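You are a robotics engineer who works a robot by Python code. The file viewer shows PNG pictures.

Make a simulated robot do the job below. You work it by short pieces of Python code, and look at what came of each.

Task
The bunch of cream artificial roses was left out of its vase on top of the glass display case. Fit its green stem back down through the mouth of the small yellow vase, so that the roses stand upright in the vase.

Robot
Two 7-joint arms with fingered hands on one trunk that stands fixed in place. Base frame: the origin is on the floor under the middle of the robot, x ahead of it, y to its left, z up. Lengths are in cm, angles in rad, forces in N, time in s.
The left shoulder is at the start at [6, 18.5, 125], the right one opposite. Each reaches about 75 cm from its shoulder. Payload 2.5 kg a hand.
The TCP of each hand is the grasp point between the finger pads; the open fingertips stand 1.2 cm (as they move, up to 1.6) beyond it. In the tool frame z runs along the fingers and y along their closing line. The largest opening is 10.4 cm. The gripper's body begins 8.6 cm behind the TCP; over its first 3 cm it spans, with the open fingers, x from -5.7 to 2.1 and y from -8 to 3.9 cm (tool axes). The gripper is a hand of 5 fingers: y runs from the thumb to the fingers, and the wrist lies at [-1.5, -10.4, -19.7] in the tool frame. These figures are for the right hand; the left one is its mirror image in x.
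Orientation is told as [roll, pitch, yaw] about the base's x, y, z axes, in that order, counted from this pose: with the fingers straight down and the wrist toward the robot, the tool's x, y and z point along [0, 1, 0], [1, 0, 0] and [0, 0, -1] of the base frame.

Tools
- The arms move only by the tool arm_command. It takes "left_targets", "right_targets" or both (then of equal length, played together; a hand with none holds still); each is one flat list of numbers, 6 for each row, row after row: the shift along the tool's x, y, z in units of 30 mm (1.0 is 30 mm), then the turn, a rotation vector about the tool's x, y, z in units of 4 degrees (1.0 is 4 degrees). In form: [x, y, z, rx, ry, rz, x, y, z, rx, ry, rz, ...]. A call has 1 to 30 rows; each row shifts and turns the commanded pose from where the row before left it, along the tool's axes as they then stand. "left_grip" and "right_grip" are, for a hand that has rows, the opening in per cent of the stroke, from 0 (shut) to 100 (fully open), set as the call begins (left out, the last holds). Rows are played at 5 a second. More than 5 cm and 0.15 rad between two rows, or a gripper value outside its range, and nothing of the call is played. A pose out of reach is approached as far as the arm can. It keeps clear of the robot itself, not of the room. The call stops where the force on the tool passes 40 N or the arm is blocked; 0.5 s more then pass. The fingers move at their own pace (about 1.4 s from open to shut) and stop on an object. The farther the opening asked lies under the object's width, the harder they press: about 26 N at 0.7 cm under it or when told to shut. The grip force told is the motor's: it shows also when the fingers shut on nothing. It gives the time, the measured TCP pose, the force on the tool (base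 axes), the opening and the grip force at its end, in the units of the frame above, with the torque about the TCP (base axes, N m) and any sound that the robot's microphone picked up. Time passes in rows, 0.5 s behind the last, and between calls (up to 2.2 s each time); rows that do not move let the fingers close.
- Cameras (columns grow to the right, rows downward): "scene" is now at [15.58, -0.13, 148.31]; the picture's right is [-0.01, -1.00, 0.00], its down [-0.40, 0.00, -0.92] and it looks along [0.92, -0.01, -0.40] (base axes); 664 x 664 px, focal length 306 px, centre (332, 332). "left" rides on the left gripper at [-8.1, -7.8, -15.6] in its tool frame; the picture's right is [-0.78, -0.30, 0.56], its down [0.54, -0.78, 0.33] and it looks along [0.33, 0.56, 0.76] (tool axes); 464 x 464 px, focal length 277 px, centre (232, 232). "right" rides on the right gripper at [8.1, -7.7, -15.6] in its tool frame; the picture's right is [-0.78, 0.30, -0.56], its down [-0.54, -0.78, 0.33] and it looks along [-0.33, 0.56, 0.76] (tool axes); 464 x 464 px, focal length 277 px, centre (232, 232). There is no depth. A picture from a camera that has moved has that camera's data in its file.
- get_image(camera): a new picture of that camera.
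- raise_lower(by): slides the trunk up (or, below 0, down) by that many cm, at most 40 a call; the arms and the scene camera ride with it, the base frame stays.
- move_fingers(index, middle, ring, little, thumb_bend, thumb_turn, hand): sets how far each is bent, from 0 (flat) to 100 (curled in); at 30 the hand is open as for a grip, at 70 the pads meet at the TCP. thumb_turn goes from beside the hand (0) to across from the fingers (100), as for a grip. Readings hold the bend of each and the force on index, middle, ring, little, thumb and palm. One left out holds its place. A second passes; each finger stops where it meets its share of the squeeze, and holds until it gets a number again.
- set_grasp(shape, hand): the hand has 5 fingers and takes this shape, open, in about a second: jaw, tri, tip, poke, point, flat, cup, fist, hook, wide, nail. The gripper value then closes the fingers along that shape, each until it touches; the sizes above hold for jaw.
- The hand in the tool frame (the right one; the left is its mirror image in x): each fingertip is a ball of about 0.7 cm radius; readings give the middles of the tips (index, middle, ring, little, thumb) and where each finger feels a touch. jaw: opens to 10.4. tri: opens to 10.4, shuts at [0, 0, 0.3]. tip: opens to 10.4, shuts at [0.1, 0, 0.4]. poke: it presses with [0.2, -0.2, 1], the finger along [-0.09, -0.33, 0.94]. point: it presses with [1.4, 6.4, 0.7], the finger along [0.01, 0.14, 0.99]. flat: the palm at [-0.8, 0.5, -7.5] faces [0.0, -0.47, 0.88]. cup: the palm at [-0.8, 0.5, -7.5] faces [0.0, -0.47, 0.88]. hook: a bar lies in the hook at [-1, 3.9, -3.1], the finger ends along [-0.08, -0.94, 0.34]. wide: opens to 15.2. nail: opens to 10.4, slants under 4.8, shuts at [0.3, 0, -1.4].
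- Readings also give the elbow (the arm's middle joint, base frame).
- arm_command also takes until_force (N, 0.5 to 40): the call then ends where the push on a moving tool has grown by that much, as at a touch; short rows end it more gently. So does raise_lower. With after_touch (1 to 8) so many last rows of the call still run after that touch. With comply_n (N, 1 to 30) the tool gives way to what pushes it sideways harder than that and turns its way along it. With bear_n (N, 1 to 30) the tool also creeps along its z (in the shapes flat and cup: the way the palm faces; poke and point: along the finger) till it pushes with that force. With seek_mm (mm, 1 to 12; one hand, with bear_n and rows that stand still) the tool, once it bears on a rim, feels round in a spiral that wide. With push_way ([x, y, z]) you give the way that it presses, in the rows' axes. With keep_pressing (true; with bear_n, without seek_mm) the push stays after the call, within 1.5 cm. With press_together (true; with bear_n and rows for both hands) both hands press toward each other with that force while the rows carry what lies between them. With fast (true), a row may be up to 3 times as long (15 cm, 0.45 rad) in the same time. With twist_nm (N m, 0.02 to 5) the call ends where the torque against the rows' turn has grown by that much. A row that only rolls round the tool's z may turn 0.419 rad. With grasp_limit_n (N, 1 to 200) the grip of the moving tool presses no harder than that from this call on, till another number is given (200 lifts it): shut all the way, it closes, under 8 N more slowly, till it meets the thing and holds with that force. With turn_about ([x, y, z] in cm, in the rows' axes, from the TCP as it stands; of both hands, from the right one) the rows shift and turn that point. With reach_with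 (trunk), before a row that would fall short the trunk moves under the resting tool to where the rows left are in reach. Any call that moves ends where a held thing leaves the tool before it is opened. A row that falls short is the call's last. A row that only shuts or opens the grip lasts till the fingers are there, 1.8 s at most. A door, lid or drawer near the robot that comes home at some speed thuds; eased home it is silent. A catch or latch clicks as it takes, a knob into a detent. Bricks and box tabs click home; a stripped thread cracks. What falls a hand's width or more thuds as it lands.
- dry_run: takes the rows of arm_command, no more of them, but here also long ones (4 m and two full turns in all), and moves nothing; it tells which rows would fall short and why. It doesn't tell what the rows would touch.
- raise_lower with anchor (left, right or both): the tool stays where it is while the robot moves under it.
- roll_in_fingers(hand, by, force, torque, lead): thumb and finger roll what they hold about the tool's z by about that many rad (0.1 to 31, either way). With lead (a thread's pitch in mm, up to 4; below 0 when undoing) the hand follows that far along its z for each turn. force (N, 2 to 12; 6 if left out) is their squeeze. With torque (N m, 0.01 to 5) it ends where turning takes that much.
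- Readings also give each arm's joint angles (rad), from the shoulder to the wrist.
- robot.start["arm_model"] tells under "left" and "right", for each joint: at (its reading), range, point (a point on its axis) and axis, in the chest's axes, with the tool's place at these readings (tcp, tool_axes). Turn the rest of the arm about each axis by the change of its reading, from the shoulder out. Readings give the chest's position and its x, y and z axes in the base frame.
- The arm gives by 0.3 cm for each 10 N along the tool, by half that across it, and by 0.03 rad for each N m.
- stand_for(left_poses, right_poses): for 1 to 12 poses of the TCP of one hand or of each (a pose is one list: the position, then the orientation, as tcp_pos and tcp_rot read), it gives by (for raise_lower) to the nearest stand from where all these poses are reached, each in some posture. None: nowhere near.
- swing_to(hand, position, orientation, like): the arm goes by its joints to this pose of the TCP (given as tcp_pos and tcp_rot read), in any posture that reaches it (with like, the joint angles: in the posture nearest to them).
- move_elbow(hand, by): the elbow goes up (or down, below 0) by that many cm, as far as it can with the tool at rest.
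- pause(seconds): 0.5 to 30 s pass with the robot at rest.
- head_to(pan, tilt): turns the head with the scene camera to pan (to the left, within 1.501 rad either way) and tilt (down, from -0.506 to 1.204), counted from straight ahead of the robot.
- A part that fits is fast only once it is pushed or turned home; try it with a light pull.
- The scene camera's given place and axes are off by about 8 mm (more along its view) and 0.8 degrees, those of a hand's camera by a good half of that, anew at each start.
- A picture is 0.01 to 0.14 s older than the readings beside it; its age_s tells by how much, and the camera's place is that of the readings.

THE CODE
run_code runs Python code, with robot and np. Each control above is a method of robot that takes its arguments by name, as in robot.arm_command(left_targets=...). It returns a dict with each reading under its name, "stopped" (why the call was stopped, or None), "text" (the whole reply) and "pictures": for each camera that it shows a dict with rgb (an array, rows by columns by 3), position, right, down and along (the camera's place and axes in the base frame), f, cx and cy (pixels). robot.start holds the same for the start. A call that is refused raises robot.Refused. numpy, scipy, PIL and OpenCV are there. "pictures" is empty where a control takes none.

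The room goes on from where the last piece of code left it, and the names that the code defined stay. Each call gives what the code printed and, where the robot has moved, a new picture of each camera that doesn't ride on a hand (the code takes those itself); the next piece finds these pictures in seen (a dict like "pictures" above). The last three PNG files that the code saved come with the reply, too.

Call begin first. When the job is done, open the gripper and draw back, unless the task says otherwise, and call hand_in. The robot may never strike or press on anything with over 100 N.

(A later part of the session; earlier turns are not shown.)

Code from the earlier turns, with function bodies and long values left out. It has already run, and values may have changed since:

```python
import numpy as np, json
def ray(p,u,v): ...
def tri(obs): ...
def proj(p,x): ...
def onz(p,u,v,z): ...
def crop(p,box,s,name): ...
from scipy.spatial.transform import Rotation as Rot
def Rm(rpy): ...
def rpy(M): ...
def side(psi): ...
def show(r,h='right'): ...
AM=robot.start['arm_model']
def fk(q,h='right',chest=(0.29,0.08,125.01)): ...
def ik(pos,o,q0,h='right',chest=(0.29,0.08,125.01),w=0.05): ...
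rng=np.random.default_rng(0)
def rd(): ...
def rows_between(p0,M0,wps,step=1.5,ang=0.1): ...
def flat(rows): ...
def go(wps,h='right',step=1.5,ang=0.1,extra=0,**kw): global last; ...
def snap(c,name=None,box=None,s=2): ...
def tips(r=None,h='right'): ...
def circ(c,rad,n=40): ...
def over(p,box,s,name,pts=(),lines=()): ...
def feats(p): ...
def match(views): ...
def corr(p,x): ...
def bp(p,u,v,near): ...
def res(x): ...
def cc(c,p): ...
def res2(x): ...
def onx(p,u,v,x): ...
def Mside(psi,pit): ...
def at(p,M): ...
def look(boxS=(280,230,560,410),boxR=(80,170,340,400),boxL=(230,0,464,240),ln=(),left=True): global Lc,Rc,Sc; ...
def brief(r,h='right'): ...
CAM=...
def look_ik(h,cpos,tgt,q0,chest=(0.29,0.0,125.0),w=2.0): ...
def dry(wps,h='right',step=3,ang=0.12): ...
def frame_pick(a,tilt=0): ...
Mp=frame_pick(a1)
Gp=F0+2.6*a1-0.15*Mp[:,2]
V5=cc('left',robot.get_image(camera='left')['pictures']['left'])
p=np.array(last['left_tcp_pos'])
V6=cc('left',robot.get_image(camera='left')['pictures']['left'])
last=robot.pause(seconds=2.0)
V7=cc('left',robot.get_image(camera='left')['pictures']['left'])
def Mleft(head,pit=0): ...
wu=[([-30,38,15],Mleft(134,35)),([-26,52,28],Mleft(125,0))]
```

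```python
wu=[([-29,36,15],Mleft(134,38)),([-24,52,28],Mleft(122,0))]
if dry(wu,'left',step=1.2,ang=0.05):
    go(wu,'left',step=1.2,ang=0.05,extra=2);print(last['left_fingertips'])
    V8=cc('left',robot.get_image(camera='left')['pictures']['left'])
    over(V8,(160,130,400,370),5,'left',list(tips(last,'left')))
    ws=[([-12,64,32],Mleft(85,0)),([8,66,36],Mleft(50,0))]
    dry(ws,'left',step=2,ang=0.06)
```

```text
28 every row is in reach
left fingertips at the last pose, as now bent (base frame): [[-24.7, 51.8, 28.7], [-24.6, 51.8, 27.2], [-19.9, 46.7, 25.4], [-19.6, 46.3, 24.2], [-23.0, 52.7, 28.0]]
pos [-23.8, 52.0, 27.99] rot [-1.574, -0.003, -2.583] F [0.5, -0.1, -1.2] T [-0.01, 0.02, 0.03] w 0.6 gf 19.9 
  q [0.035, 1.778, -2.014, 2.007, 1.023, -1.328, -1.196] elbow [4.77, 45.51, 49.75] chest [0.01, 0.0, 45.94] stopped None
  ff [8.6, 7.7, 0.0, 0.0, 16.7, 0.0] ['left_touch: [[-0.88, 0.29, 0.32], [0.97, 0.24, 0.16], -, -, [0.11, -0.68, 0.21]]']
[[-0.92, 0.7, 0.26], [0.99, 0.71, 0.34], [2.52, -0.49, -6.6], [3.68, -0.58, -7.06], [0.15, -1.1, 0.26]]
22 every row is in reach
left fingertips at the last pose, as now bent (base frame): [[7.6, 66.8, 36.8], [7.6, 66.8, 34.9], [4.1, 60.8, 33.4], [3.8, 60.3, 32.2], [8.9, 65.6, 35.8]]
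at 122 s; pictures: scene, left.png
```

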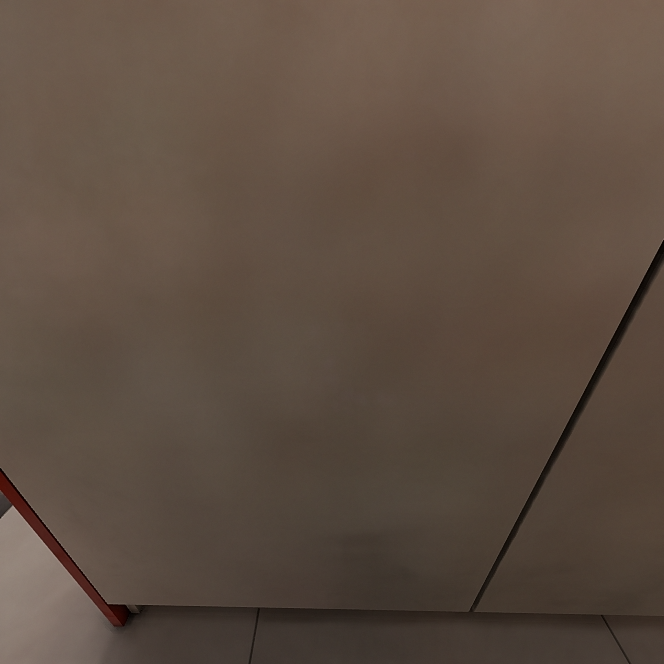

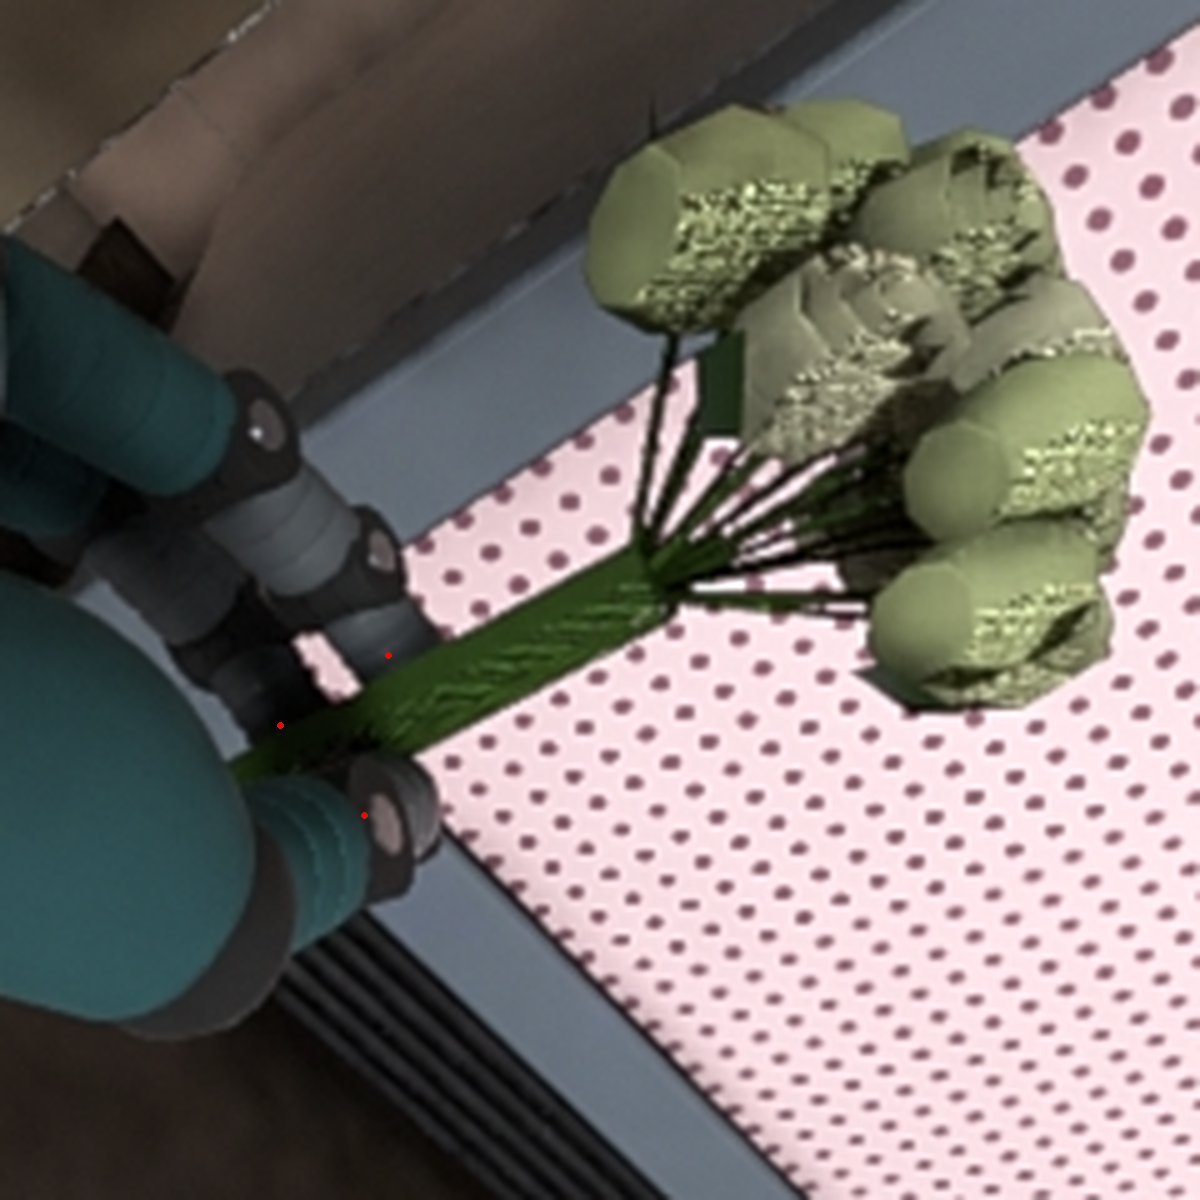

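```python
last=robot.arm_command(left_targets=[0]*6*4,grasp_limit_n=13);brief(last,'left');print(last['left_fingertips'])
if last['left_finger forces'][4]>5:
    go(ws,'left',step=1.7,ang=0.055,extra=1);print(last['left_fingertips'])
    V9=cc('left',robot.get_image(camera='left')['pictures']['left'])
    over(V9,(0,0,464,464),2,'left',list(tips(last,'left')))
```

```text
pos [-23.81, 51.99, 27.98] rot [-1.574, -0.003, -2.583] F [-0.2, -0.2, -0.2] T [-0.03, 0.02, -0.02] w 0.57 gf 13.0 
  q [0.035, 1.777, -2.014, 2.007, 1.021, -1.328, -1.194] elbow [4.77, 45.51, 49.75] chest [0.01, 0.0, 45.94] stopped None
  ff [5.4, 4.7, 0.1, 0.1, 10.2, 0.0] ['left_touch: [[-0.83, 0.29, 0.3], [0.99, 0.23, 0.23], -, -, [0.14, -0.74, 0.21]]']
[[-0.92, 0.7, 0.26], [1.06, 0.71, 0.45], [2.52, -0.49, -6.6], [3.68, -0.58, -7.06], [0.12, -1.21, 0.23]]
pos [7.92, 66.1, 35.93] rot [-1.572, 0.002, 2.444] F [0.1, 0.1, -0.4] T [0.02, -0.01, -0.02] w 0.64 gf 12.6 
  q [-0.154, 2.169, -1.611, 2.155, -0.073, -1.566, -1.384] elbow [8.12, 41.75, 59.46] chest [0.0, 0.09, 46.09] stopped None
  ff [5.2, 4.6, 0.0, 0.0, 9.9, 0.0] ['left_touch: [[-0.77, 0.34, 0.3], [1.0, 0.29, 0.26], -, -, [0.1, -0.64, 0.3]]']
[[-0.77, 0.73, 0.21], [1.06, 0.71, 0.45], [2.52, -0.49, -6.6], [3.68, -0.58, -7.06], [0.12, -1.21, 0.23]]
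at 128 s; pictures: scene, left.png
```

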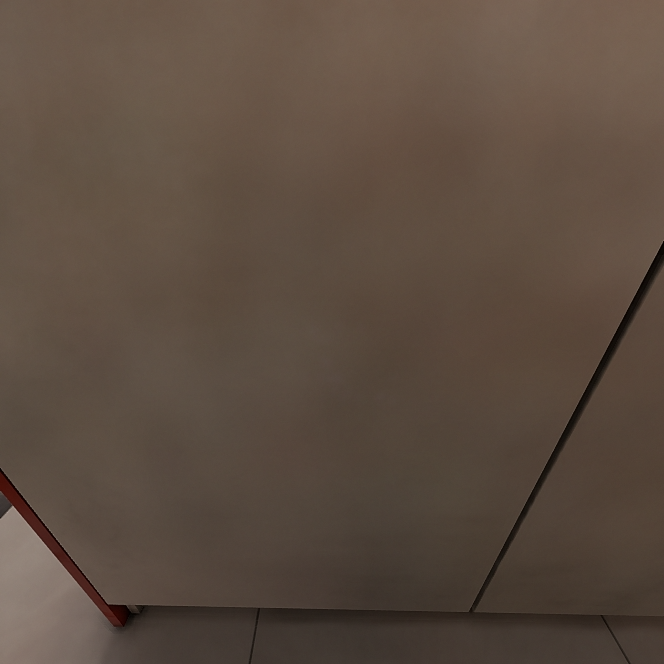

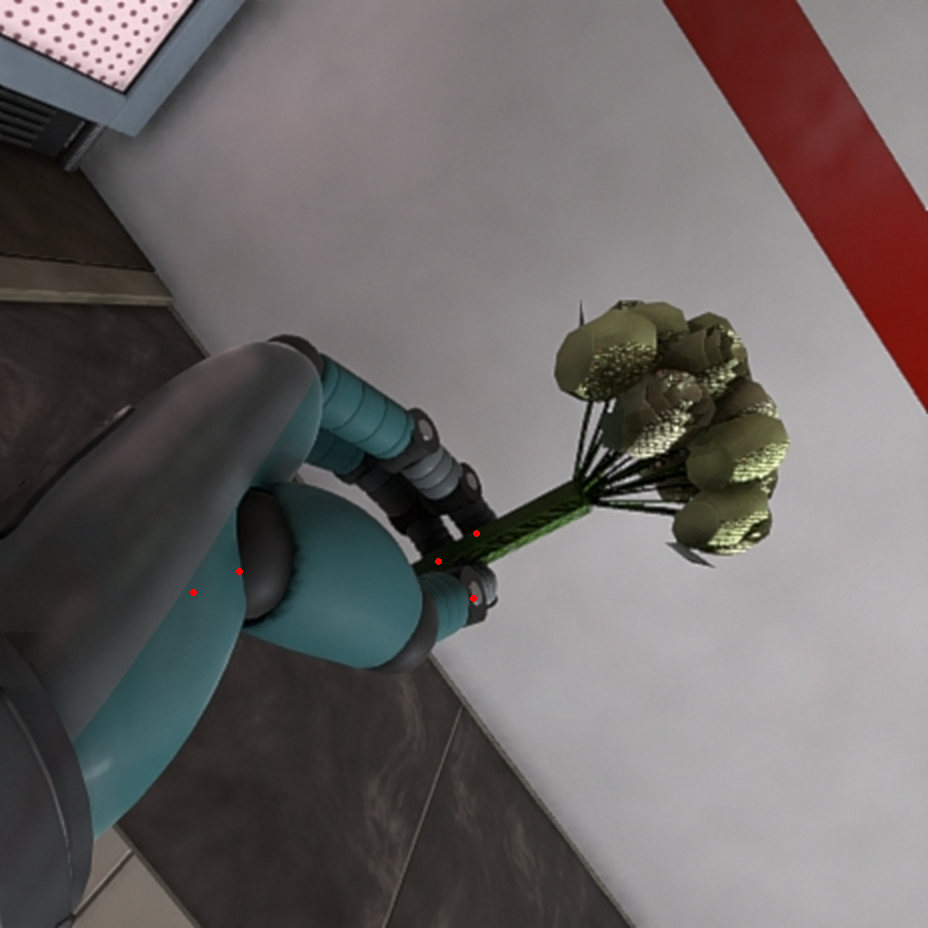

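```python
for b in (36,36):
    last=robot.raise_lower(by=b);brief(last,'left')
    if last['stopped'] or last['left_finger forces'][4]<3: break
print(last['right_tcp_pos'],last['right_tcp_rot'],last['right_joint angles'])
V10=cc('left',robot.get_image(camera='left')['pictures']['left'])
over(V10,(0,0,464,464),2,'left',list(tips(last,'left')))
ch=last['chest position']
for h,pos,M in [('left',[46,2,100],Mleft(-55,-15)),('right',[46,2,104],Mside(60,7))]:
    rgh=np.array(AM[h]['range']);out=[]
    for k in range(30):
        q,e=ik(np.array(pos),rpy(M),rng.uniform(rgh[:,0],rgh[:,1]),h,ch,w=0.02)
        if e<0.3: out.append((min((q-rgh[:,0]).min(),(rgh[:,1]-q).min()),q))
    print(h)
    for m,q in sorted(out,key=lambda t:-t[0])[:10]: print('  %.2f'%m,q,'elbow',fk(q,h,ch)[2][3],'wrist',fk(q,h,ch)[2][5])
```

```text
pos [7.92, 66.11, 71.81] rot [-1.571, 0.002, 2.444] F [0.1, 0.1, 0.1] T [-0.02, 0.02, 0.0] w 0.63 gf 12.9 
  q [-0.133, 2.176, -1.621, 2.159, -0.08, -1.564, -1.395] elbow [7.79, 42.0, 95.48] chest [-0.0, -0.04, 81.85] stopped None
  ff [5.2, 4.6, 0.0, 0.1, 10.2, 0.0] ['left_touch: [[-0.77, 0.37, 0.28], [0.98, 0.27, 0.25], -, -, [0.0, -0.68, 0.18]]']
pos [7.94, 66.08, 107.86] rot [-1.571, 0.002, 2.444] F [0.2, -0.8, 0.5] T [-0.01, 0.0, 0.02] w 0.63 gf 12.9 
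  q [-0.134, 2.171, -1.62, 2.157, -0.079, -1.566, -1.395] elbow [7.76, 41.84, 131.61] chest [0.04, -0.05, 117.92] stopped None
  ff [5.0, 5.0, 0.0, 0.0, 10.0, 0.0] ['left_touch: [[-0.83, 0.33, 0.36], [0.95, 0.28, 0.18], -, -, [0.13, -0.64, 0.26]]']
[11.6, -56.18, 96.8] [-0.103, 0.65, 0.003] [1.681, 2.129, -1.571, 1.672, 1.447, -1.635, -0.532]
left
  0.58 [ 0.55  0.7  -1.38  1.94  1.89  1.02  0.51] elbow [17.61 34.4  99.55] wrist [26.74 11.3  93.45]
  0.58 [-0.14  0.19 -0.43  1.94  1.42  0.18  0.39] elbow [ 3.95 22.71 91.25] wrist [26.74 11.3  93.45]
  0.58 [-0.14  0.17 -0.42  1.94  1.39  0.16  0.41] elbow [ 3.77 22.34 91.2 ] wrist [26.74 11.3  93.45]
  0.43 [-0.2   0.03 -0.3   1.94 -0.13  0.04  1.83] elbow [ 2.38 18.72 91.06] wrist [26.74 11.3  93.45]
  0.43 [ 0.74  0.71 -1.62  1.94 -1.19 -1.16 -2.57] elbow [ 20.42  34.59 101.91] wrist [26.74 11.29 93.45]
  0.43 [-0.2   0.03 -0.3   1.94 -0.17  0.04  1.87] elbow [ 2.36 18.68 91.06] wrist [26.74 11.3  93.45]
  0.40 [-0.21 -0.   -0.27  1.94 -0.84  0.05  2.53] elbow [ 2.14 17.9  91.1 ] wrist [26.74 11.3  93.45]
  0.40 [-0.21 -0.   -0.27  1.94 -0.9   0.06  2.58] elbow [ 2.11 17.79 91.1 ] wrist [26.74 11.3  93.45]
  0.39 [ 1.19  0.59 -2.17  1.94  2.16  1.51  0.76] elbow [ 27.02  32.13 108.3 ] wrist [26.74 11.3  93.45]
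  0.39 [-0.17  0.12 -0.37  1.94 -1.9  -0.1  -2.62] elbow [ 3.2  21.04 91.09] wrist [26.74 11.29 93.45]
right
  0.27 [ 0.1   0.23 -0.54  2.24 -0.15 -0.77  1.87] elbow [ 10.14 -23.82  91.74] wrist [ 27.08  -9.9  104.92]
  0.27 [ 0.24  0.42 -0.71  2.24 -0.28 -0.83  2.2 ] elbow [ 13.29 -28.39  93.87] wrist [ 27.08  -9.89 104.92]
  0.27 [ 0.38  0.54 -0.87  2.24 -0.35 -0.88  2.43] elbow [ 15.87 -31.19  96.24] wrist [ 27.08  -9.89 104.92]
  0.27 [ 0.6   0.66 -1.11  2.24 -0.42 -0.97  2.69] elbow [ 19.15 -33.7   99.95] wrist [ 27.08  -9.89 104.92]
  0.27 [ 1.66  0.54 -2.27  2.24 -0.39 -1.36 -2.67] elbow [ 29.66 -31.18 118.86] wrist [ 27.08  -9.88 104.92]
  0.18 [ 1.03  0.74 -1.58  2.24  2.69  1.12 -0.08] elbow [ 24.02 -35.21 106.93] wrist [ 27.08  -9.89 104.91]
  0.17 [ 0.85  0.73 -1.39  2.24  2.69  1.06 -0.22] elbow [ 22.19 -34.99 104.09] wrist [ 27.08  -9.89 104.91]
  0.13 [ 0.55  0.64 -1.06  2.24  2.73  0.95 -0.5 ] elbow [ 18.53 -33.31  99.19] wrist [ 27.08  -9.89 104.91]
  0.12 [ 0.52  0.63 -1.03  2.24  2.74  0.94 -0.54] elbow [ 18.03 -32.97  98.6 ] wrist [ 27.08  -9.89 104.91]
  0.01 [ 0.26  0.44 -0.73  2.24  2.85  0.83 -0.91] elbow [ 13.61 -28.78  94.14] wrist [ 27.08  -9.89 104.91]
at 138 s; pictures: scene, left.png
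```

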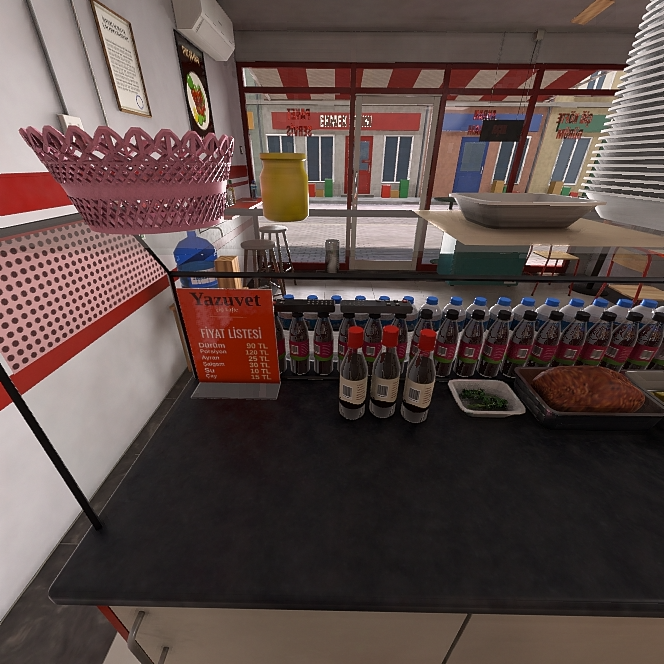

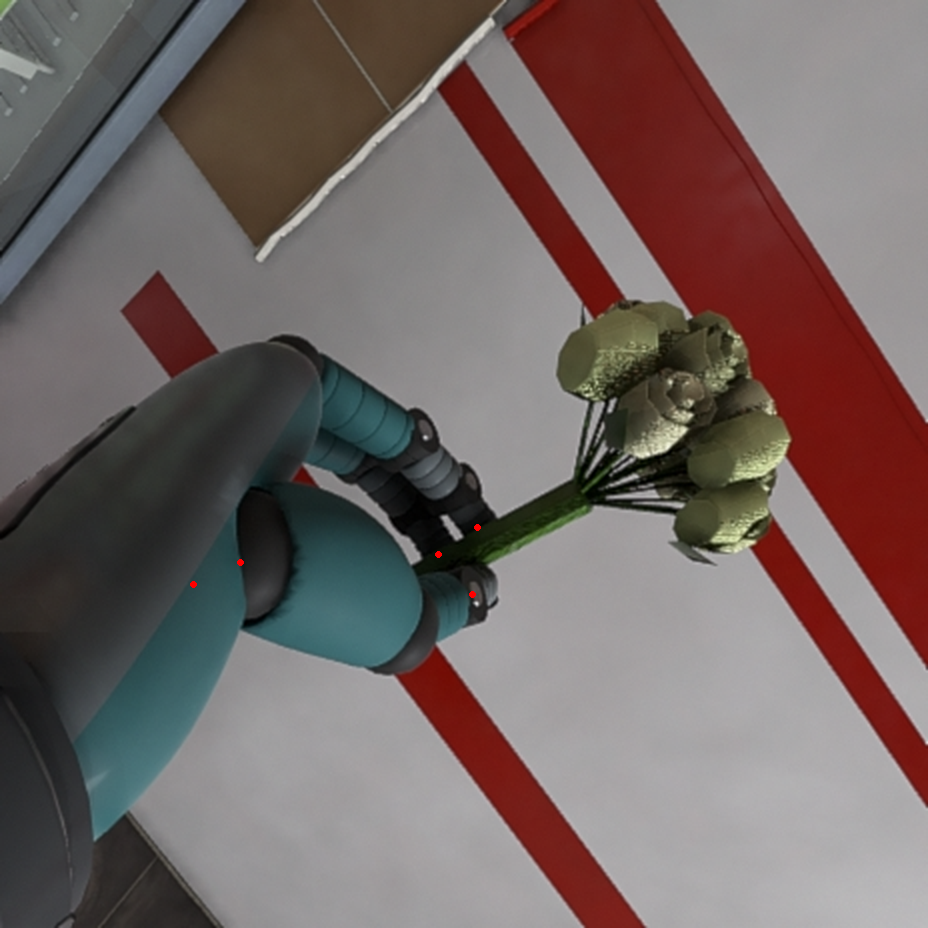

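```python
def simpath(wps,h,q=None,ch=None,n=5,pr=True):
    q=np.array(last[h+'_joint angles']) if q is None else q;ch=ch or last['chest position']
    p,M,_=fk(q,h,ch)
    for pt,Mt in wps:
        rv=Rot.from_matrix(M.T@Mt).as_rotvec()
        for t in np.linspace(0,1,n+1)[1:]:
            q,e=ik(p+(np.array(pt)-p)*t,rpy(M@Rot.from_rotvec(rv*t).as_matrix()),q,h,ch,w=0.3)
        p,M=np.array(pt,float),Mt
        if pr: print(q,'err %.2f'%e,'elbow',fk(q,h,ch)[2][3],'wrist',fk(q,h,ch)[2][5])
    return q
wf=[([22,60,104],Mleft(15,0)),([28,45,101],Mleft(-20,0)),([30,28,100],Mleft(-50,0)),([42,8,100],Mleft(-55,0))]
simpath(wf,'left')
dry(wf,'left',step=4,ang=0.14)
```

```text
[-0.23  2.03 -1.44  2.06 -0.6  -1.66 -1.5 ] err 0.00 elbow [  8.3   43.49 127.9 ] wrist [  5.65  44.8  102.5 ]
[-0.34  1.92 -1.32  2.09 -1.21 -1.73 -1.71] err 0.00 elbow [  8.64  44.48 124.8 ] wrist [ 5.89 41.93 99.5 ]
[-0.36  1.83 -1.12  2.23 -1.64 -1.45 -1.98] err 0.00 elbow [  8.41  44.99 122.57] wrist [ 9.32 36.39 98.5 ]
[ 0.21  1.01 -1.01  2.29 -1.   -0.81 -3.  ] err 0.01 elbow [ 10.09  40.36 102.62] wrist [22.13 18.17 98.5 ]
21 every row is in reach
left fingertips at the last pose, as now bent (base frame): [[42.9, 8.3, 100.7], [42.9, 8.3, 98.9], [37.9, 13.3, 97.4], [37.6, 13.6, 96.2], [41.3, 7.3, 99.8]]
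at 138 s; pictures: scene
```

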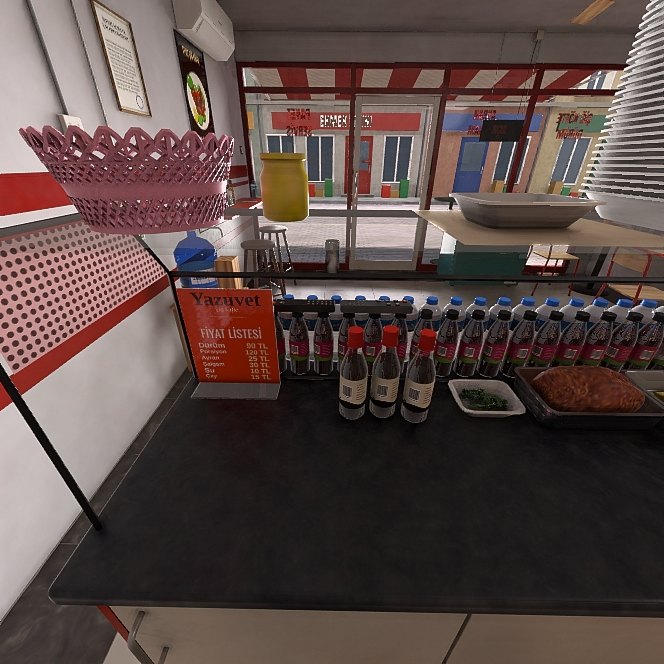

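```python
go([([21,60,104],Mleft(15,0)),([26,48,101],Mleft(-15,0))],'left',step=1.5,ang=0.045,extra=1)
dry([([28,28,100],Mleft(-48,0)),([42,8,100],Mleft(-55,0))],'left',step=1.6,ang=0.05)
last=robot.head_to(pan=0.2,tilt=0.9)
```

```text
pos [26.04, 48.01, 100.96] rot [-1.565, -0.003, 1.315] F [0.0, -0.1, -0.4] T [0.0, 0.03, 0.01] w 0.61 gf 13.6 
  q [-0.349, 1.911, -1.386, 2.051, -1.138, -1.792, -1.641] elbow [8.57, 44.35, 124.56] chest [0.08, -0.06, 117.92] stopped None
  ff [5.2, 4.9, 0.1, 0.0, 10.1, 0.0] ['left_touch: [[-0.81, 0.31, 0.28], [0.94, 0.32, 0.21], -, -, [0.03, -0.65, 0.11]]']
29 every row is in reach
left fingertips at the last pose, as now bent (base frame): [[42.8, 8.2, 100.9], [42.7, 8.2, 99.1], [37.8, 13.2, 97.6], [37.4, 13.5, 96.4], [41.1, 7.2, 100.1]]
at 145 s; pictures: scene
```

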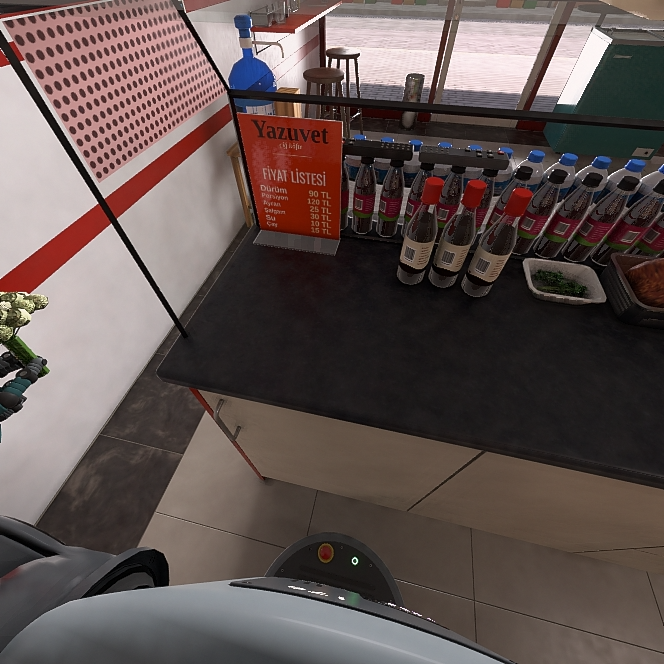

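```python
go([([28,28,100],Mleft(-48,0)),([42,8,100],Mleft(-55,0))],'left',step=1.6,ang=0.05,extra=1)
Sh=cc('scene',robot.get_image(camera='scene')['pictures']['scene']);Lh=cc('left',robot.get_image(camera='left')['pictures']['left'])
over(Sh,(200,200,440,440),5,'scene',list(tips(last,'left')));over(Lh,(160,130,400,370),5,'left',list(tips(last,'left')))
```

```text
pos [42.1, 8.1, 99.98] rot [-1.573, -0.002, 0.609] F [0.1, 0.2, -0.5] T [-0.02, 0.03, -0.04] w 0.55 gf 13.0 
  q [0.126, 0.998, -0.929, 2.293, -1.023, -0.775, -3.009] elbow [9.25, 39.81, 102.17] chest [0.15, -0.19, 117.99] stopped None
  ff [5.1, 4.9, 0.0, 0.1, 10.0, 0.0] ['left_touch: [[-0.86, 0.28, 0.37], [0.88, 0.26, 0.23], -, -, [0.1, -0.68, 0.17]]']
at 152 s; pictures: scene, scene.png, left.png
```

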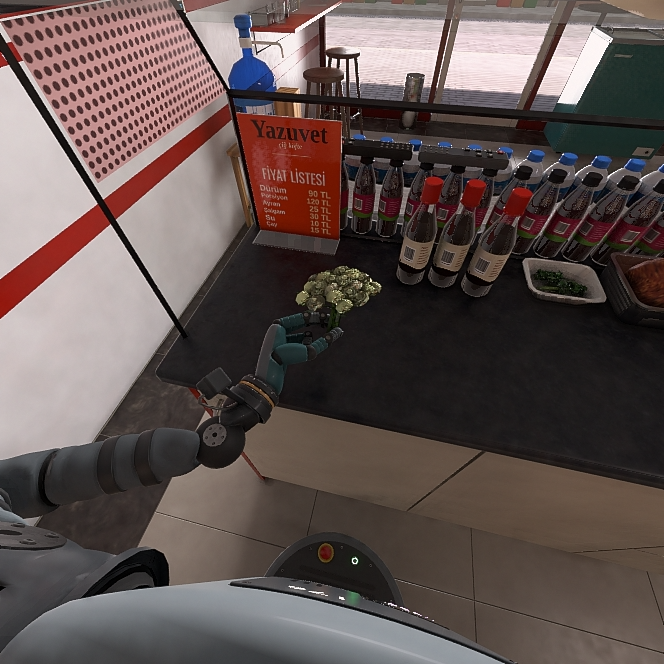

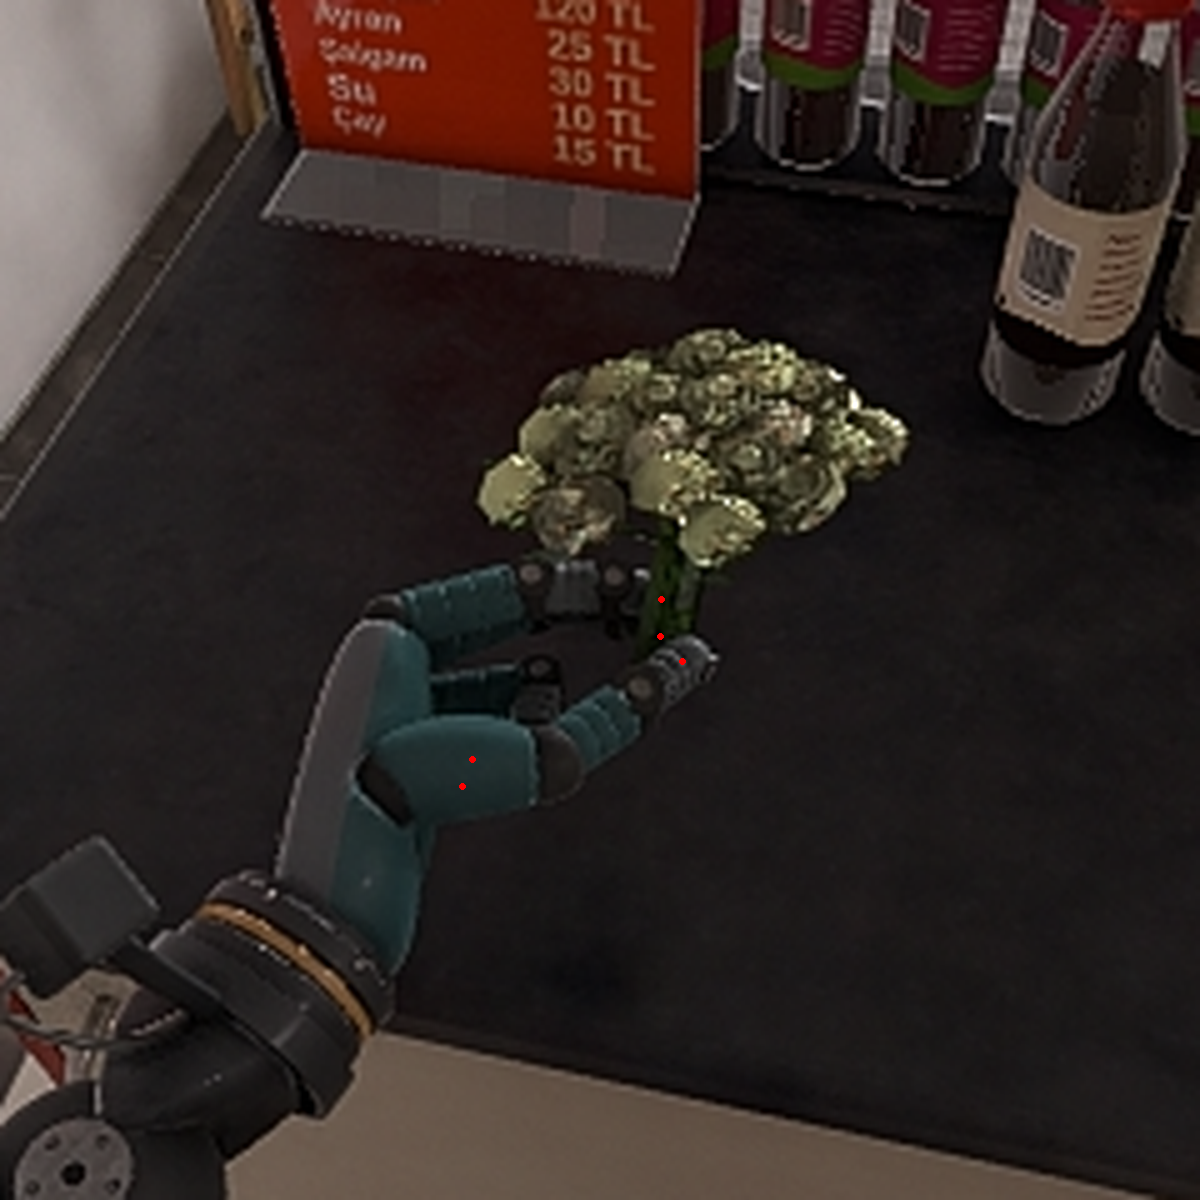

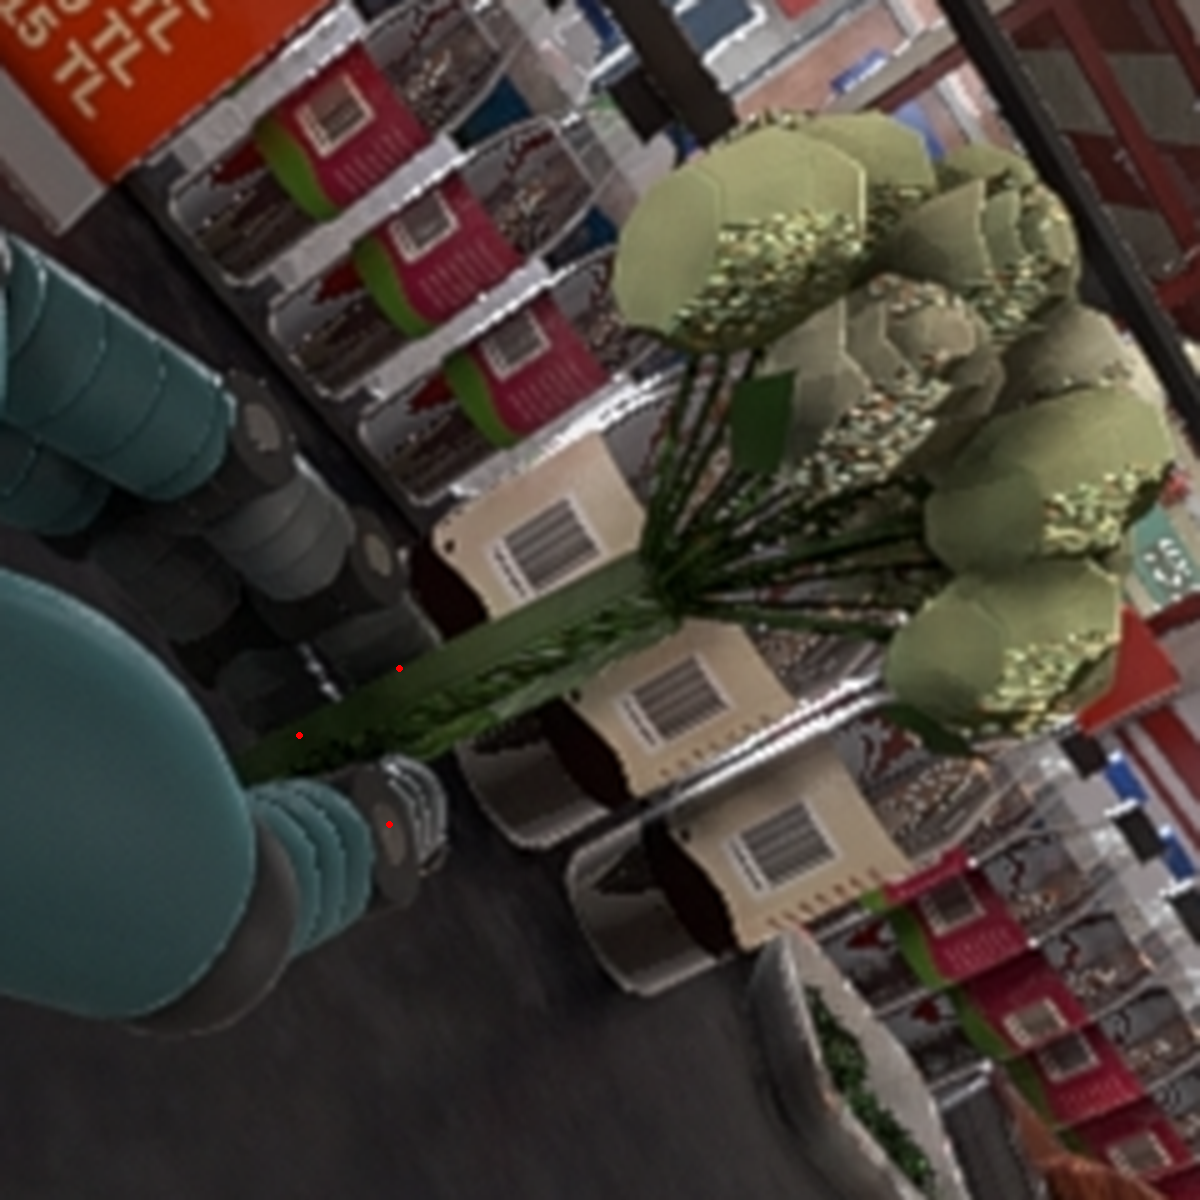

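```python
ch=last['chest position'];q0=np.array(last['right_joint angles']);print(q0,last['right_tcp_pos'])
pre=np.array([34,-26,108.0]);Mr0=Mside(55,5)
q1,e=ik(pre,rpy(Mr0),np.array([0.0,0.7,-0.6,2.3,0,-1,2.0]),'right',ch);print(q1,e,fk(q1,'right',ch)[2][[3,5]])
for t in np.linspace(0,1,11):
    p,M,pts=fk(q0+(q1-q0)*t,'right',ch);print(round(t,1),'tcp',p,'elbow',pts[3],'wrist',pts[5],'cam',p+M@CAM['right'][0])
print('later way');simpath([([46,2,104],Mside(55,5)),([38,-14,108],Mside(55,5)),([33,-24,118],Mside(55,5)),([33,-25,135],Mside(58,5)),([36,-20,151],Mside(55,5)),([58.8,7,151],Mside(50,5)),([58.8,7,143],Mside(50,5))],'right',q1,ch)
```

```text
[ 1.68  2.13 -1.57  1.67  1.45 -1.64 -0.53] [11.74, -56.24, 96.95]
[-1.15  0.73  0.84  2.41 -0.45  0.19  3.  ] 0.9838845409206943 [[-11.07 -37.81 108.97]
 [ 14.38 -36.26 106.91]]
0.0 tcp [ 11.5  -56.25  97.02] elbow [ -6.68 -42.65 116.61] wrist [ 15.18 -55.7  119.07] cam [ 14.25 -46.58 113.36]
0.1 tcp [ 19.68 -59.64 101.08] elbow [ -3.13 -44.15 120.05] wrist [ 21.16 -51.93 122.02] cam [ 21.91 -45.24 113.57]
0.2 tcp [ 30.28 -58.37 102.95] elbow [  1.12 -45.14 121.35] wrist [ 26.62 -47.08 121.91] cam [ 29.5  -41.95 112.84]
0.3 tcp [ 40.39 -52.39 102.56] elbow [  5.07 -45.64 120.49] wrist [ 30.39 -42.05 119.69] cam [ 35.35 -36.41 111.92]
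0.4 tcp [ 47.49 -43.36 101.32] elbow [  7.85 -45.69 117.86] wrist [ 32.1  -37.63 116.51] cam [ 38.16 -30.14 111.63]
0.5 tcp [ 50.66 -34.13 100.99] elbow [  8.82 -45.32 114.14] wrist [ 31.95 -34.42 113.25] cam [ 37.93 -25.46 112.44]
0.6 tcp [ 50.51 -27.37 102.26] elbow [  7.69 -44.56 110.24] wrist [ 30.35 -32.7  110.37] cam [ 35.59 -23.92 113.84]
0.7 tcp [ 48.12 -24.26 104.5 ] elbow [  4.53 -43.43 107.08] wrist [ 27.61 -32.44 108.06] cam [ 32.04 -25.37 114.9 ]
0.8 tcp [ 44.26 -24.1  106.56] elbow [ -0.19 -41.93 105.48] wrist [ 23.88 -33.32 106.48] cam [ 27.74 -28.44 115.3 ]
0.9 tcp [ 39.44 -25.17 107.72] elbow [ -5.71 -40.05 106.04] wrist [ 19.33 -34.79 105.96] cam [ 23.15 -31.62 115.54]
1.0 tcp [ 34.23 -25.99 107.64] elbow [-11.07 -37.81 108.97] wrist [ 14.38 -36.26 106.91] cam [ 19.06 -33.88 116.34]
later way
[ 0.2   0.35 -0.74  2.23 -0.47 -0.87  2.28] err 0.00 elbow [ 12.39 -26.64  92.96] wrist [ 26.1   -8.22 104.23]
[-0.56  0.89  0.13  2.51 -0.11 -0.32  2.44] err 2.45 elbow [ -1.31 -39.81 102.65] wrist [ 20.03 -26.09 105.87]
[-0.94  0.77  1.31  2.51  1.85 -0.57  1.17] err 1.96 elbow [ -8.41 -38.91 107.  ] wrist [ 14.46 -36.82 118.26]
[-0.91  1.28  1.97  2.27  1.85 -0.98  1.78] err 0.00 elbow [  0.75 -45.11 115.01] wrist [ 13.67 -36.25 135.23]
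[-0.68  2.01  2.06  1.76  1.58 -1.38  2.04] err 0.00 elbow [ 13.36 -42.32 128.86] wrist [ 16.1  -30.22 151.23]
[-0.86  2.57  1.57  1.54  0.96 -0.72  2.6 ] err 10.10 elbow [ 23.75 -31.72 133.57] wrist [ 36.   -11.95 144.22]
[-0.97  2.57  1.57  1.65  0.8  -0.78  2.73] err 7.58 elbow [ 25.43 -31.72 131.38] wrist [ 36.96 -10.28 139.25]
at 152 s; pictures: none, as the robot has not moved
```

```python
qh=np.array([0.24,0.42,-0.71,2.24,-0.28,-0.83,2.2])
print('back out and up');
way=[([46,2,104],Mside(55,5)),([46,-10,104],Mside(55,5)),([42,-28,106],Mside(58,5)),([33,-36,110],Mside(60,5)),([33,-36,125],Mside(60,5)),([33,-34,140],Mside(60,5)),([35,-24,152],Mside(58,5)),([48,-6,152],Mside(52,5)),([58.8,7,151],Mside(50,5)),([58.8,7,143],Mside(50,5))]
simpath(way,'right',qh,ch)
print('from now');simpath([([24,-50,104],Rm([0.7,0.35,-0.2])),([36,-36,108],Mside(60,5)),([42,-28,106],Mside(58,5)),([46,-10,104],Mside(55,5)),([46,2,104],Mside(55,5))],'right',None,ch)
dry([([24,-50,104],Rm([0.7,0.35,-0.2])),([36,-36,108],Mside(60,5)),([42,-28,106],Mside(58,5)),([44,-12,104],Mside(55,5))],'right',step=3.5)
```

```text
back out and up
[ 0.17  0.32 -0.71  2.23 -0.46 -0.85  2.23] err 0.00 elbow [ 11.75 -25.9   92.59] wrist [ 26.1   -8.22 104.23]
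[-0.    0.76 -0.39  2.33 -0.2  -0.6   2.39] err 0.00 elbow [  7.64 -36.76  97.92] wrist [ 26.1  -20.21 104.23]
[-0.95  1.1   0.67  2.13  0.02  0.14  2.65] err 0.00 elbow [ -2.26 -43.34 110.28] wrist [ 22.66 -39.24 106.23]
[-1.15  0.81  1.08  1.98 -0.28  0.68  3.  ] err 1.53 elbow [ -9.56 -39.5  110.07] wrist [ 14.44 -48.15 108.26]
[-1.15  0.91  1.34  2.03 -0.05  0.59  3.  ] err 7.13 elbow [ -7.77 -41.14 111.4 ] wrist [ 16.44 -47.87 116.17]
[-1.15  1.08  1.62  2.16  0.25  0.22  3.  ] err 11.96 elbow [ -4.18 -43.45 113.62] wrist [ 18.73 -42.93 124.98]
[-0.65  1.96  2.05  1.61  1.7  -1.39  1.84] err 0.00 elbow [ 12.26 -42.98 128.09] wrist [ 15.67 -35.25 152.23]
[-0.74  2.51  1.83  1.53  1.23 -1.2   2.32] err 0.00 elbow [ 20.9  -33.1  135.27] wrist [ 27.6  -15.16 152.23]
[-0.86  2.57  1.57  1.54  0.96 -0.72  2.6 ] err 10.10 elbow [ 23.75 -31.72 133.57] wrist [ 36.   -11.95 144.22]
[-0.97  2.57  1.57  1.65  0.8  -0.78  2.73] err 7.58 elbow [ 25.43 -31.72 131.38] wrist [ 36.96 -10.28 139.25]
from now
[ 1.87  1.92 -1.59  1.23  2.06 -1.68 -0.05] err 0.00 elbow [ -1.21 -44.73 115.74] wrist [ 16.38 -62.6  120.84]
[ 2.27  2.34 -2.16  1.95  2.43 -0.7   0.23] err 0.00 elbow [ -6.89 -39.27 105.87] wrist [ 17.07 -47.91 108.22]
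[ 2.35  2.14 -2.53  2.13  2.33 -0.2   0.28] err 0.00 elbow [ -2.75 -41.99 107.22] wrist [ 22.66 -39.25 106.22]
[ 1.71  1.   -2.43  2.33  2.46  1.16  0.54] err 0.00 elbow [ 21.51 -40.76 118.77] wrist [ 26.1  -20.22 104.22]
[ 1.55  0.51 -2.18  2.23  2.76  1.5   0.41] err 0.00 elbow [ 30.24 -30.32 116.43] wrist [ 26.1   -8.22 104.22]
25 right hand would fall short: row 21, 22, 23, 24, 25 (row 21: joint 3 at its end (1 is at the shoulder); short by 1.5 cm and 0.0 rad; another posture of the arm reaches the last pose; with reach_with the robot looks for a place from which the rows are in reach)
right fingertips at the last pose, as now bent (base frame): [[47.4, -13.8, 104.5], [49.7, -15.8, 102.9], [49.4, -16.3, 101.2], [47.6, -17.6, 99.9], [41.1, -9.6, 104.3]]
at 152 s; pictures: scene
```

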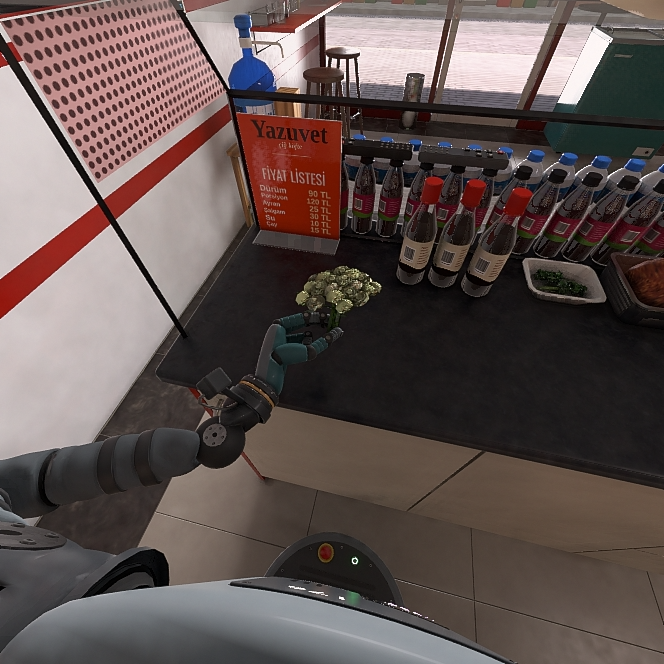

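```python
qn=np.array([1.3,0.7,-0.8,2.1,0.4,-1.2,2.1])
def marg(q,h): 
    g=np.array(AM[h]['range']);return min((q-g[:,0]).min(),(g[:,1]-q).min())
for dz in (-5,3,10,16):
    print('dz',dz)
    for xy,psi in [([46,2],55),([44,-12],55),([38,-24],58),([33,-30],60)]:
        q,e=ik(np.r_[xy,100+dz],rpy(Mside(psi,5)),qn,'right',(0,0,100),w=0.1);print('  ',xy,q,'err %.2f m %.2f'%(e,marg(q,'right')),fk(q,'right',(0,0,100))[2][3])
ql=np.array(last['left_joint angles'])
for cz in (118,110,104,98):
    q,e=ik(np.array([46,3,103]),rpy(Mleft(-55,0)),ql,'left',(0,0,cz),w=0.1);print('left',cz,q,'err %.2f m %.2f'%(e,marg(q,'left')),fk(q,'left',(0,0,cz))[2][3]);ql=q
```

```text
dz -5
   [46, 2] [ 0.76  0.53 -1.    2.38 -0.21 -1.3   2.52] err 0.00 m 0.14 [ 23.17 -30.63  83.27]
   [44, -12] [ 0.07  0.72 -0.06  2.51  0.37 -0.86  2.  ] err 0.56 m 0.00 [  9.19 -36.15  79.79]
   [38, -24] [ 1.76  2.09 -1.94  2.45  0.56 -0.02  2.31] err 0.00 m 0.07 [ -5.68 -42.89  97.04]
   [33, -30] [ 1.28  2.28 -1.67  2.29  0.55  0.47  2.39] err 0.00 m 0.22 [ -9.74 -40.3  104.45]
dz 3
   [46, 2] [ 1.05  0.47 -0.9   2.39  0.09 -1.5   2.47] err 0.00 m 0.13 [ 27.85 -29.22  88.75]
   [44, -12] [ 0.51  0.84 -0.1   2.51  0.62 -1.15  2.12] err 0.83 m 0.00 [ 16.36 -38.51  85.22]
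   [38, -24] [ 0.38  0.42  0.83  2.46  1.26 -1.63  1.39] err 0.00 m 0.06 [ 15.97 -30.79  78.19]
   [33, -30] [ 0.57  0.43  1.17  2.3   1.47 -2.    1.27] err 0.00 m 0.01 [ 19.26 -31.43  80.48]
dz 10
   [46, 2] [ 1.3   0.41 -0.82  2.3   0.32 -1.61  2.45] err 0.00 m 0.21 [ 30.46 -28.03  94.65]
   [44, -12] [ 1.1   1.12 -0.48  2.46  0.79 -1.17  2.43] err 0.00 m 0.05 [ 17.67 -42.44  95.95]
   [38, -24] [ 0.7   0.61  0.68  2.37  1.26 -1.74  1.62] err 0.00 m 0.14 [ 20.67 -35.09  84.73]
   [33, -30] [ 0.8   0.64  0.98  2.22  1.46 -2.01  1.49] err 0.00 m 0.00 [ 21.26 -35.98  86.41]
dz 16
   [46, 2] [ 1.5   0.37 -0.76  2.17  0.48 -1.66  2.42] err 0.00 m 0.34 [ 31.38 -27.04  99.73]
   [44, -12] [ 1.34  0.96 -0.45  2.31  0.94 -1.37  2.3 ] err 0.00 m 0.20 [ 21.86 -40.13  98.11]
   [38, -24] [ 0.96  0.79  0.48  2.23  1.29 -1.73  1.75] err 0.00 m 0.28 [ 21.72 -38.38  91.03]
   [33, -30] [ 1.05  0.78  0.76  2.1   1.43 -2.01  1.6 ] err 0.00 m 0.00 [ 22.24 -38.46  92.24]
left 118 [ 0.88  0.86 -1.56  2.23 -0.74 -1.09 -3.  ] err 0.00 m 0.00 [ 20.42  37.71 105.88]
left 110 [ 1.34  0.89 -1.75  2.4  -0.41 -1.23 -3.  ] err 0.00 m 0.00 [ 23.62  38.29 105.55]
left 104 [ 1.65  0.9  -1.78  2.46 -0.13 -1.25 -3.  ] err 0.00 m 0.00 [ 24.02  38.41 105.04]
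left 98 [ 1.95  0.9  -1.79  2.46  0.16 -1.21 -3.  ] err 0.00 m 0.00 [ 22.93  38.37 104.41]
at 152 s; pictures: none, as the robot has not moved
```

```python
w=[([45,4,111],Mleft(-58,0))]
if dry(w,'left',step=1.0):
    go(w,'left',step=1.0,extra=1)
    last=robot.raise_lower(by=-13,anchor='left');brief(last,'left');print(last['text'][-300:])
last=robot.head_to(pan=0.0,tilt=0.45)
cz=last['chest position'][2]
wr=[([12,-47,cz-19],Rm([0.54,0.77,0])),([24,-40,cz-7],Rm([0.7,0.4,-0.1])),([34,-29,cz+12],Rm([1.1,0.1,-0.4])),([39,-20,cz+15],Mside(58,3))]
dry(wr,'right',step=3.2)
```

```text
13 every row is in reach
left fingertips at the last pose, as now bent (base frame): [[45.7, 4.2, 112.0], [45.7, 4.1, 110.2], [41.0, 9.3, 108.7], [40.7, 9.7, 107.5], [44.0, 3.2, 111.1]]
pos [44.85, 3.97, 111.25] rot [-1.571, 0.004, 0.559] F [1.0, 0.3, -0.5] T [0.02, -0.01, -0.03] w 0.55 gf 13.1 
  q [1.272, 1.011, -1.686, 2.463, -0.44, -1.119, -3.021] elbow [21.63, 40.21, 113.12] chest [0.22, -0.19, 118.0] stopped None
  ff [5.0, 4.9, 0.0, 0.0, 10.1, 0.1] ['left_touch: [[-0.92, 0.35, 0.3], [0.89, 0.34, 0.16], -, -, [0.12, -0.69, 0.21]]']
pos [44.9, 3.94, 111.24] rot [-1.571, 0.006, 0.559] F [-0.2, 0.7, -0.9] T [0.01, 0.0, 0.01] w 0.55 gf 12.6 
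  q [1.531, 1.012, -1.773, 2.51, -0.26, -1.15, -3.002] elbow [21.98, 40.14, 113.42] chest [0.24, -0.17, 114.18] stopped None
  ff [5.0, 4.9, 0.0, 0.0, 9.9, 0.0] ['left_touch: [[-0.81, 0.33, 0.21], [0.9, 0.29, 0.18], -, -, [0.06, -0.71, 0.28]]', 'left hand out of reach, approached as far as the arm can: row 1']
right_joint angles: [1.676, 2.131, -1.578, 1.672, 1.449, -1.623, -0.531]
right_elbow: [-6.64, -42.44, 112.93]
trunk travel left (down, up): [-69.6, 15.4]
chest position: [0.24, -0.17, 114.18]
chest axes: [[1.0, 0.0, -0.0017], [0.0, 1.0, 0.0014], [0.0017, -0.0014, 1.0]]
head pan, tilt: [0.202, 0.902]
24 every row is in reach
right fingertips at the last pose, as now bent (base frame): [[42.3, -21.8, 129.8], [44.8, -23.5, 128.2], [44.5, -24.0, 126.5], [42.8, -25.3, 125.1], [35.9, -17.8, 129.6]]
at 158 s; pictures: scene
```

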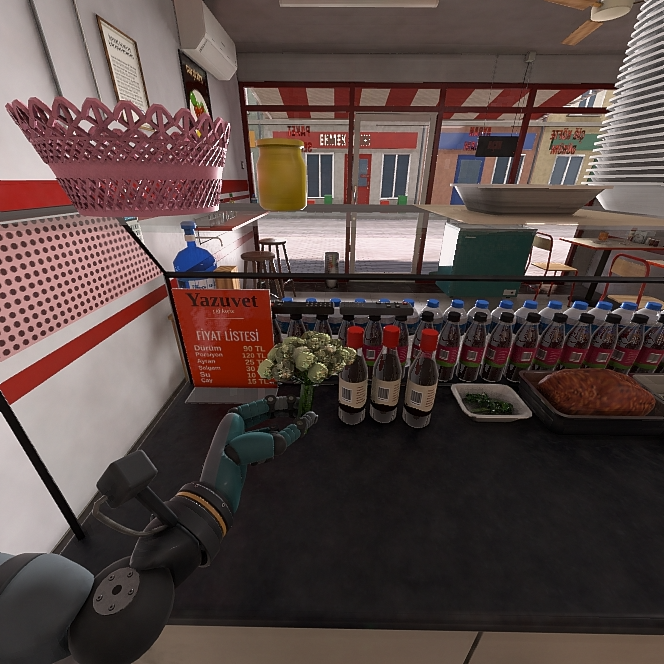

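```python
w=[([49,1,111.5],Mleft(-56,0))]
if dry(w,'left',step=0.8):
    go(w,'left',step=0.8,extra=1)
    last=robot.raise_lower(by=-11,anchor='left');brief(last,'left')
cz=last['chest position'][2];print(last['right_tcp_pos'])
wr=[([12,-47,cz-19],Rm([0.54,0.77,0])),([23,-40,cz-6],Rm([0.7,0.4,-0.1])),([34,-29,cz+12],Rm([1.1,0.1,-0.4])),([41,-18,cz+14],Mside(58,3))]
print(wr[-1][0]);dry(wr,'right',step=3.0)
```

```text
7 every row is in reach
left fingertips at the last pose, as now bent (base frame): [[49.8, 1.2, 112.3], [49.8, 1.2, 110.5], [45.0, 6.2, 109.0], [44.6, 6.6, 107.8], [48.2, 0.2, 111.4]]
pos [49.14, 1.03, 111.59] rot [-1.572, -0.003, 0.593] F [0.2, -0.1, 0.1] T [0.02, 0.01, 0.02] w 0.55 gf 13.2 
  q [1.724, 0.78, -1.948, 2.325, -0.211, -1.222, -2.852] elbow [26.42, 36.19, 116.76] chest [0.24, -0.26, 114.7] stopped None
  ff [4.9, 5.0, 0.1, 0.0, 10.0, 0.0] ['left_touch: [[-0.73, 0.33, 0.27], [0.94, 0.27, 0.25], -, -, [0.07, -0.63, 0.2]]']
pos [48.99, 0.97, 111.62] rot [-1.572, -0.003, 0.593] F [0.5, -0.3, -0.5] T [0.01, 0.01, -0.01] w 0.55 gf 13.1 
  q [2.04, 0.808, -1.789, 2.306, 0.264, -1.115, -3.011] elbow [24.03, 36.51, 112.59] chest [0.19, -0.24, 103.71] stopped None
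  ff [5.0, 4.9, 0.1, 0.0, 10.0, 0.0] ['left_touch: [[-0.76, 0.32, 0.35], [0.9, 0.29, 0.16], -, -, [0.12, -0.69, 0.2]]']
[11.75, -56.03, 81.84]
[41, -18, 117.71]
26 every row is in reach
right fingertips at the last pose, as now bent (base frame): [[44.3, -19.8, 118.4], [46.7, -21.6, 116.8], [46.4, -22.1, 115.1], [44.8, -23.4, 113.6], [37.8, -15.9, 118.1]]
at 162 s; pictures: scene
```

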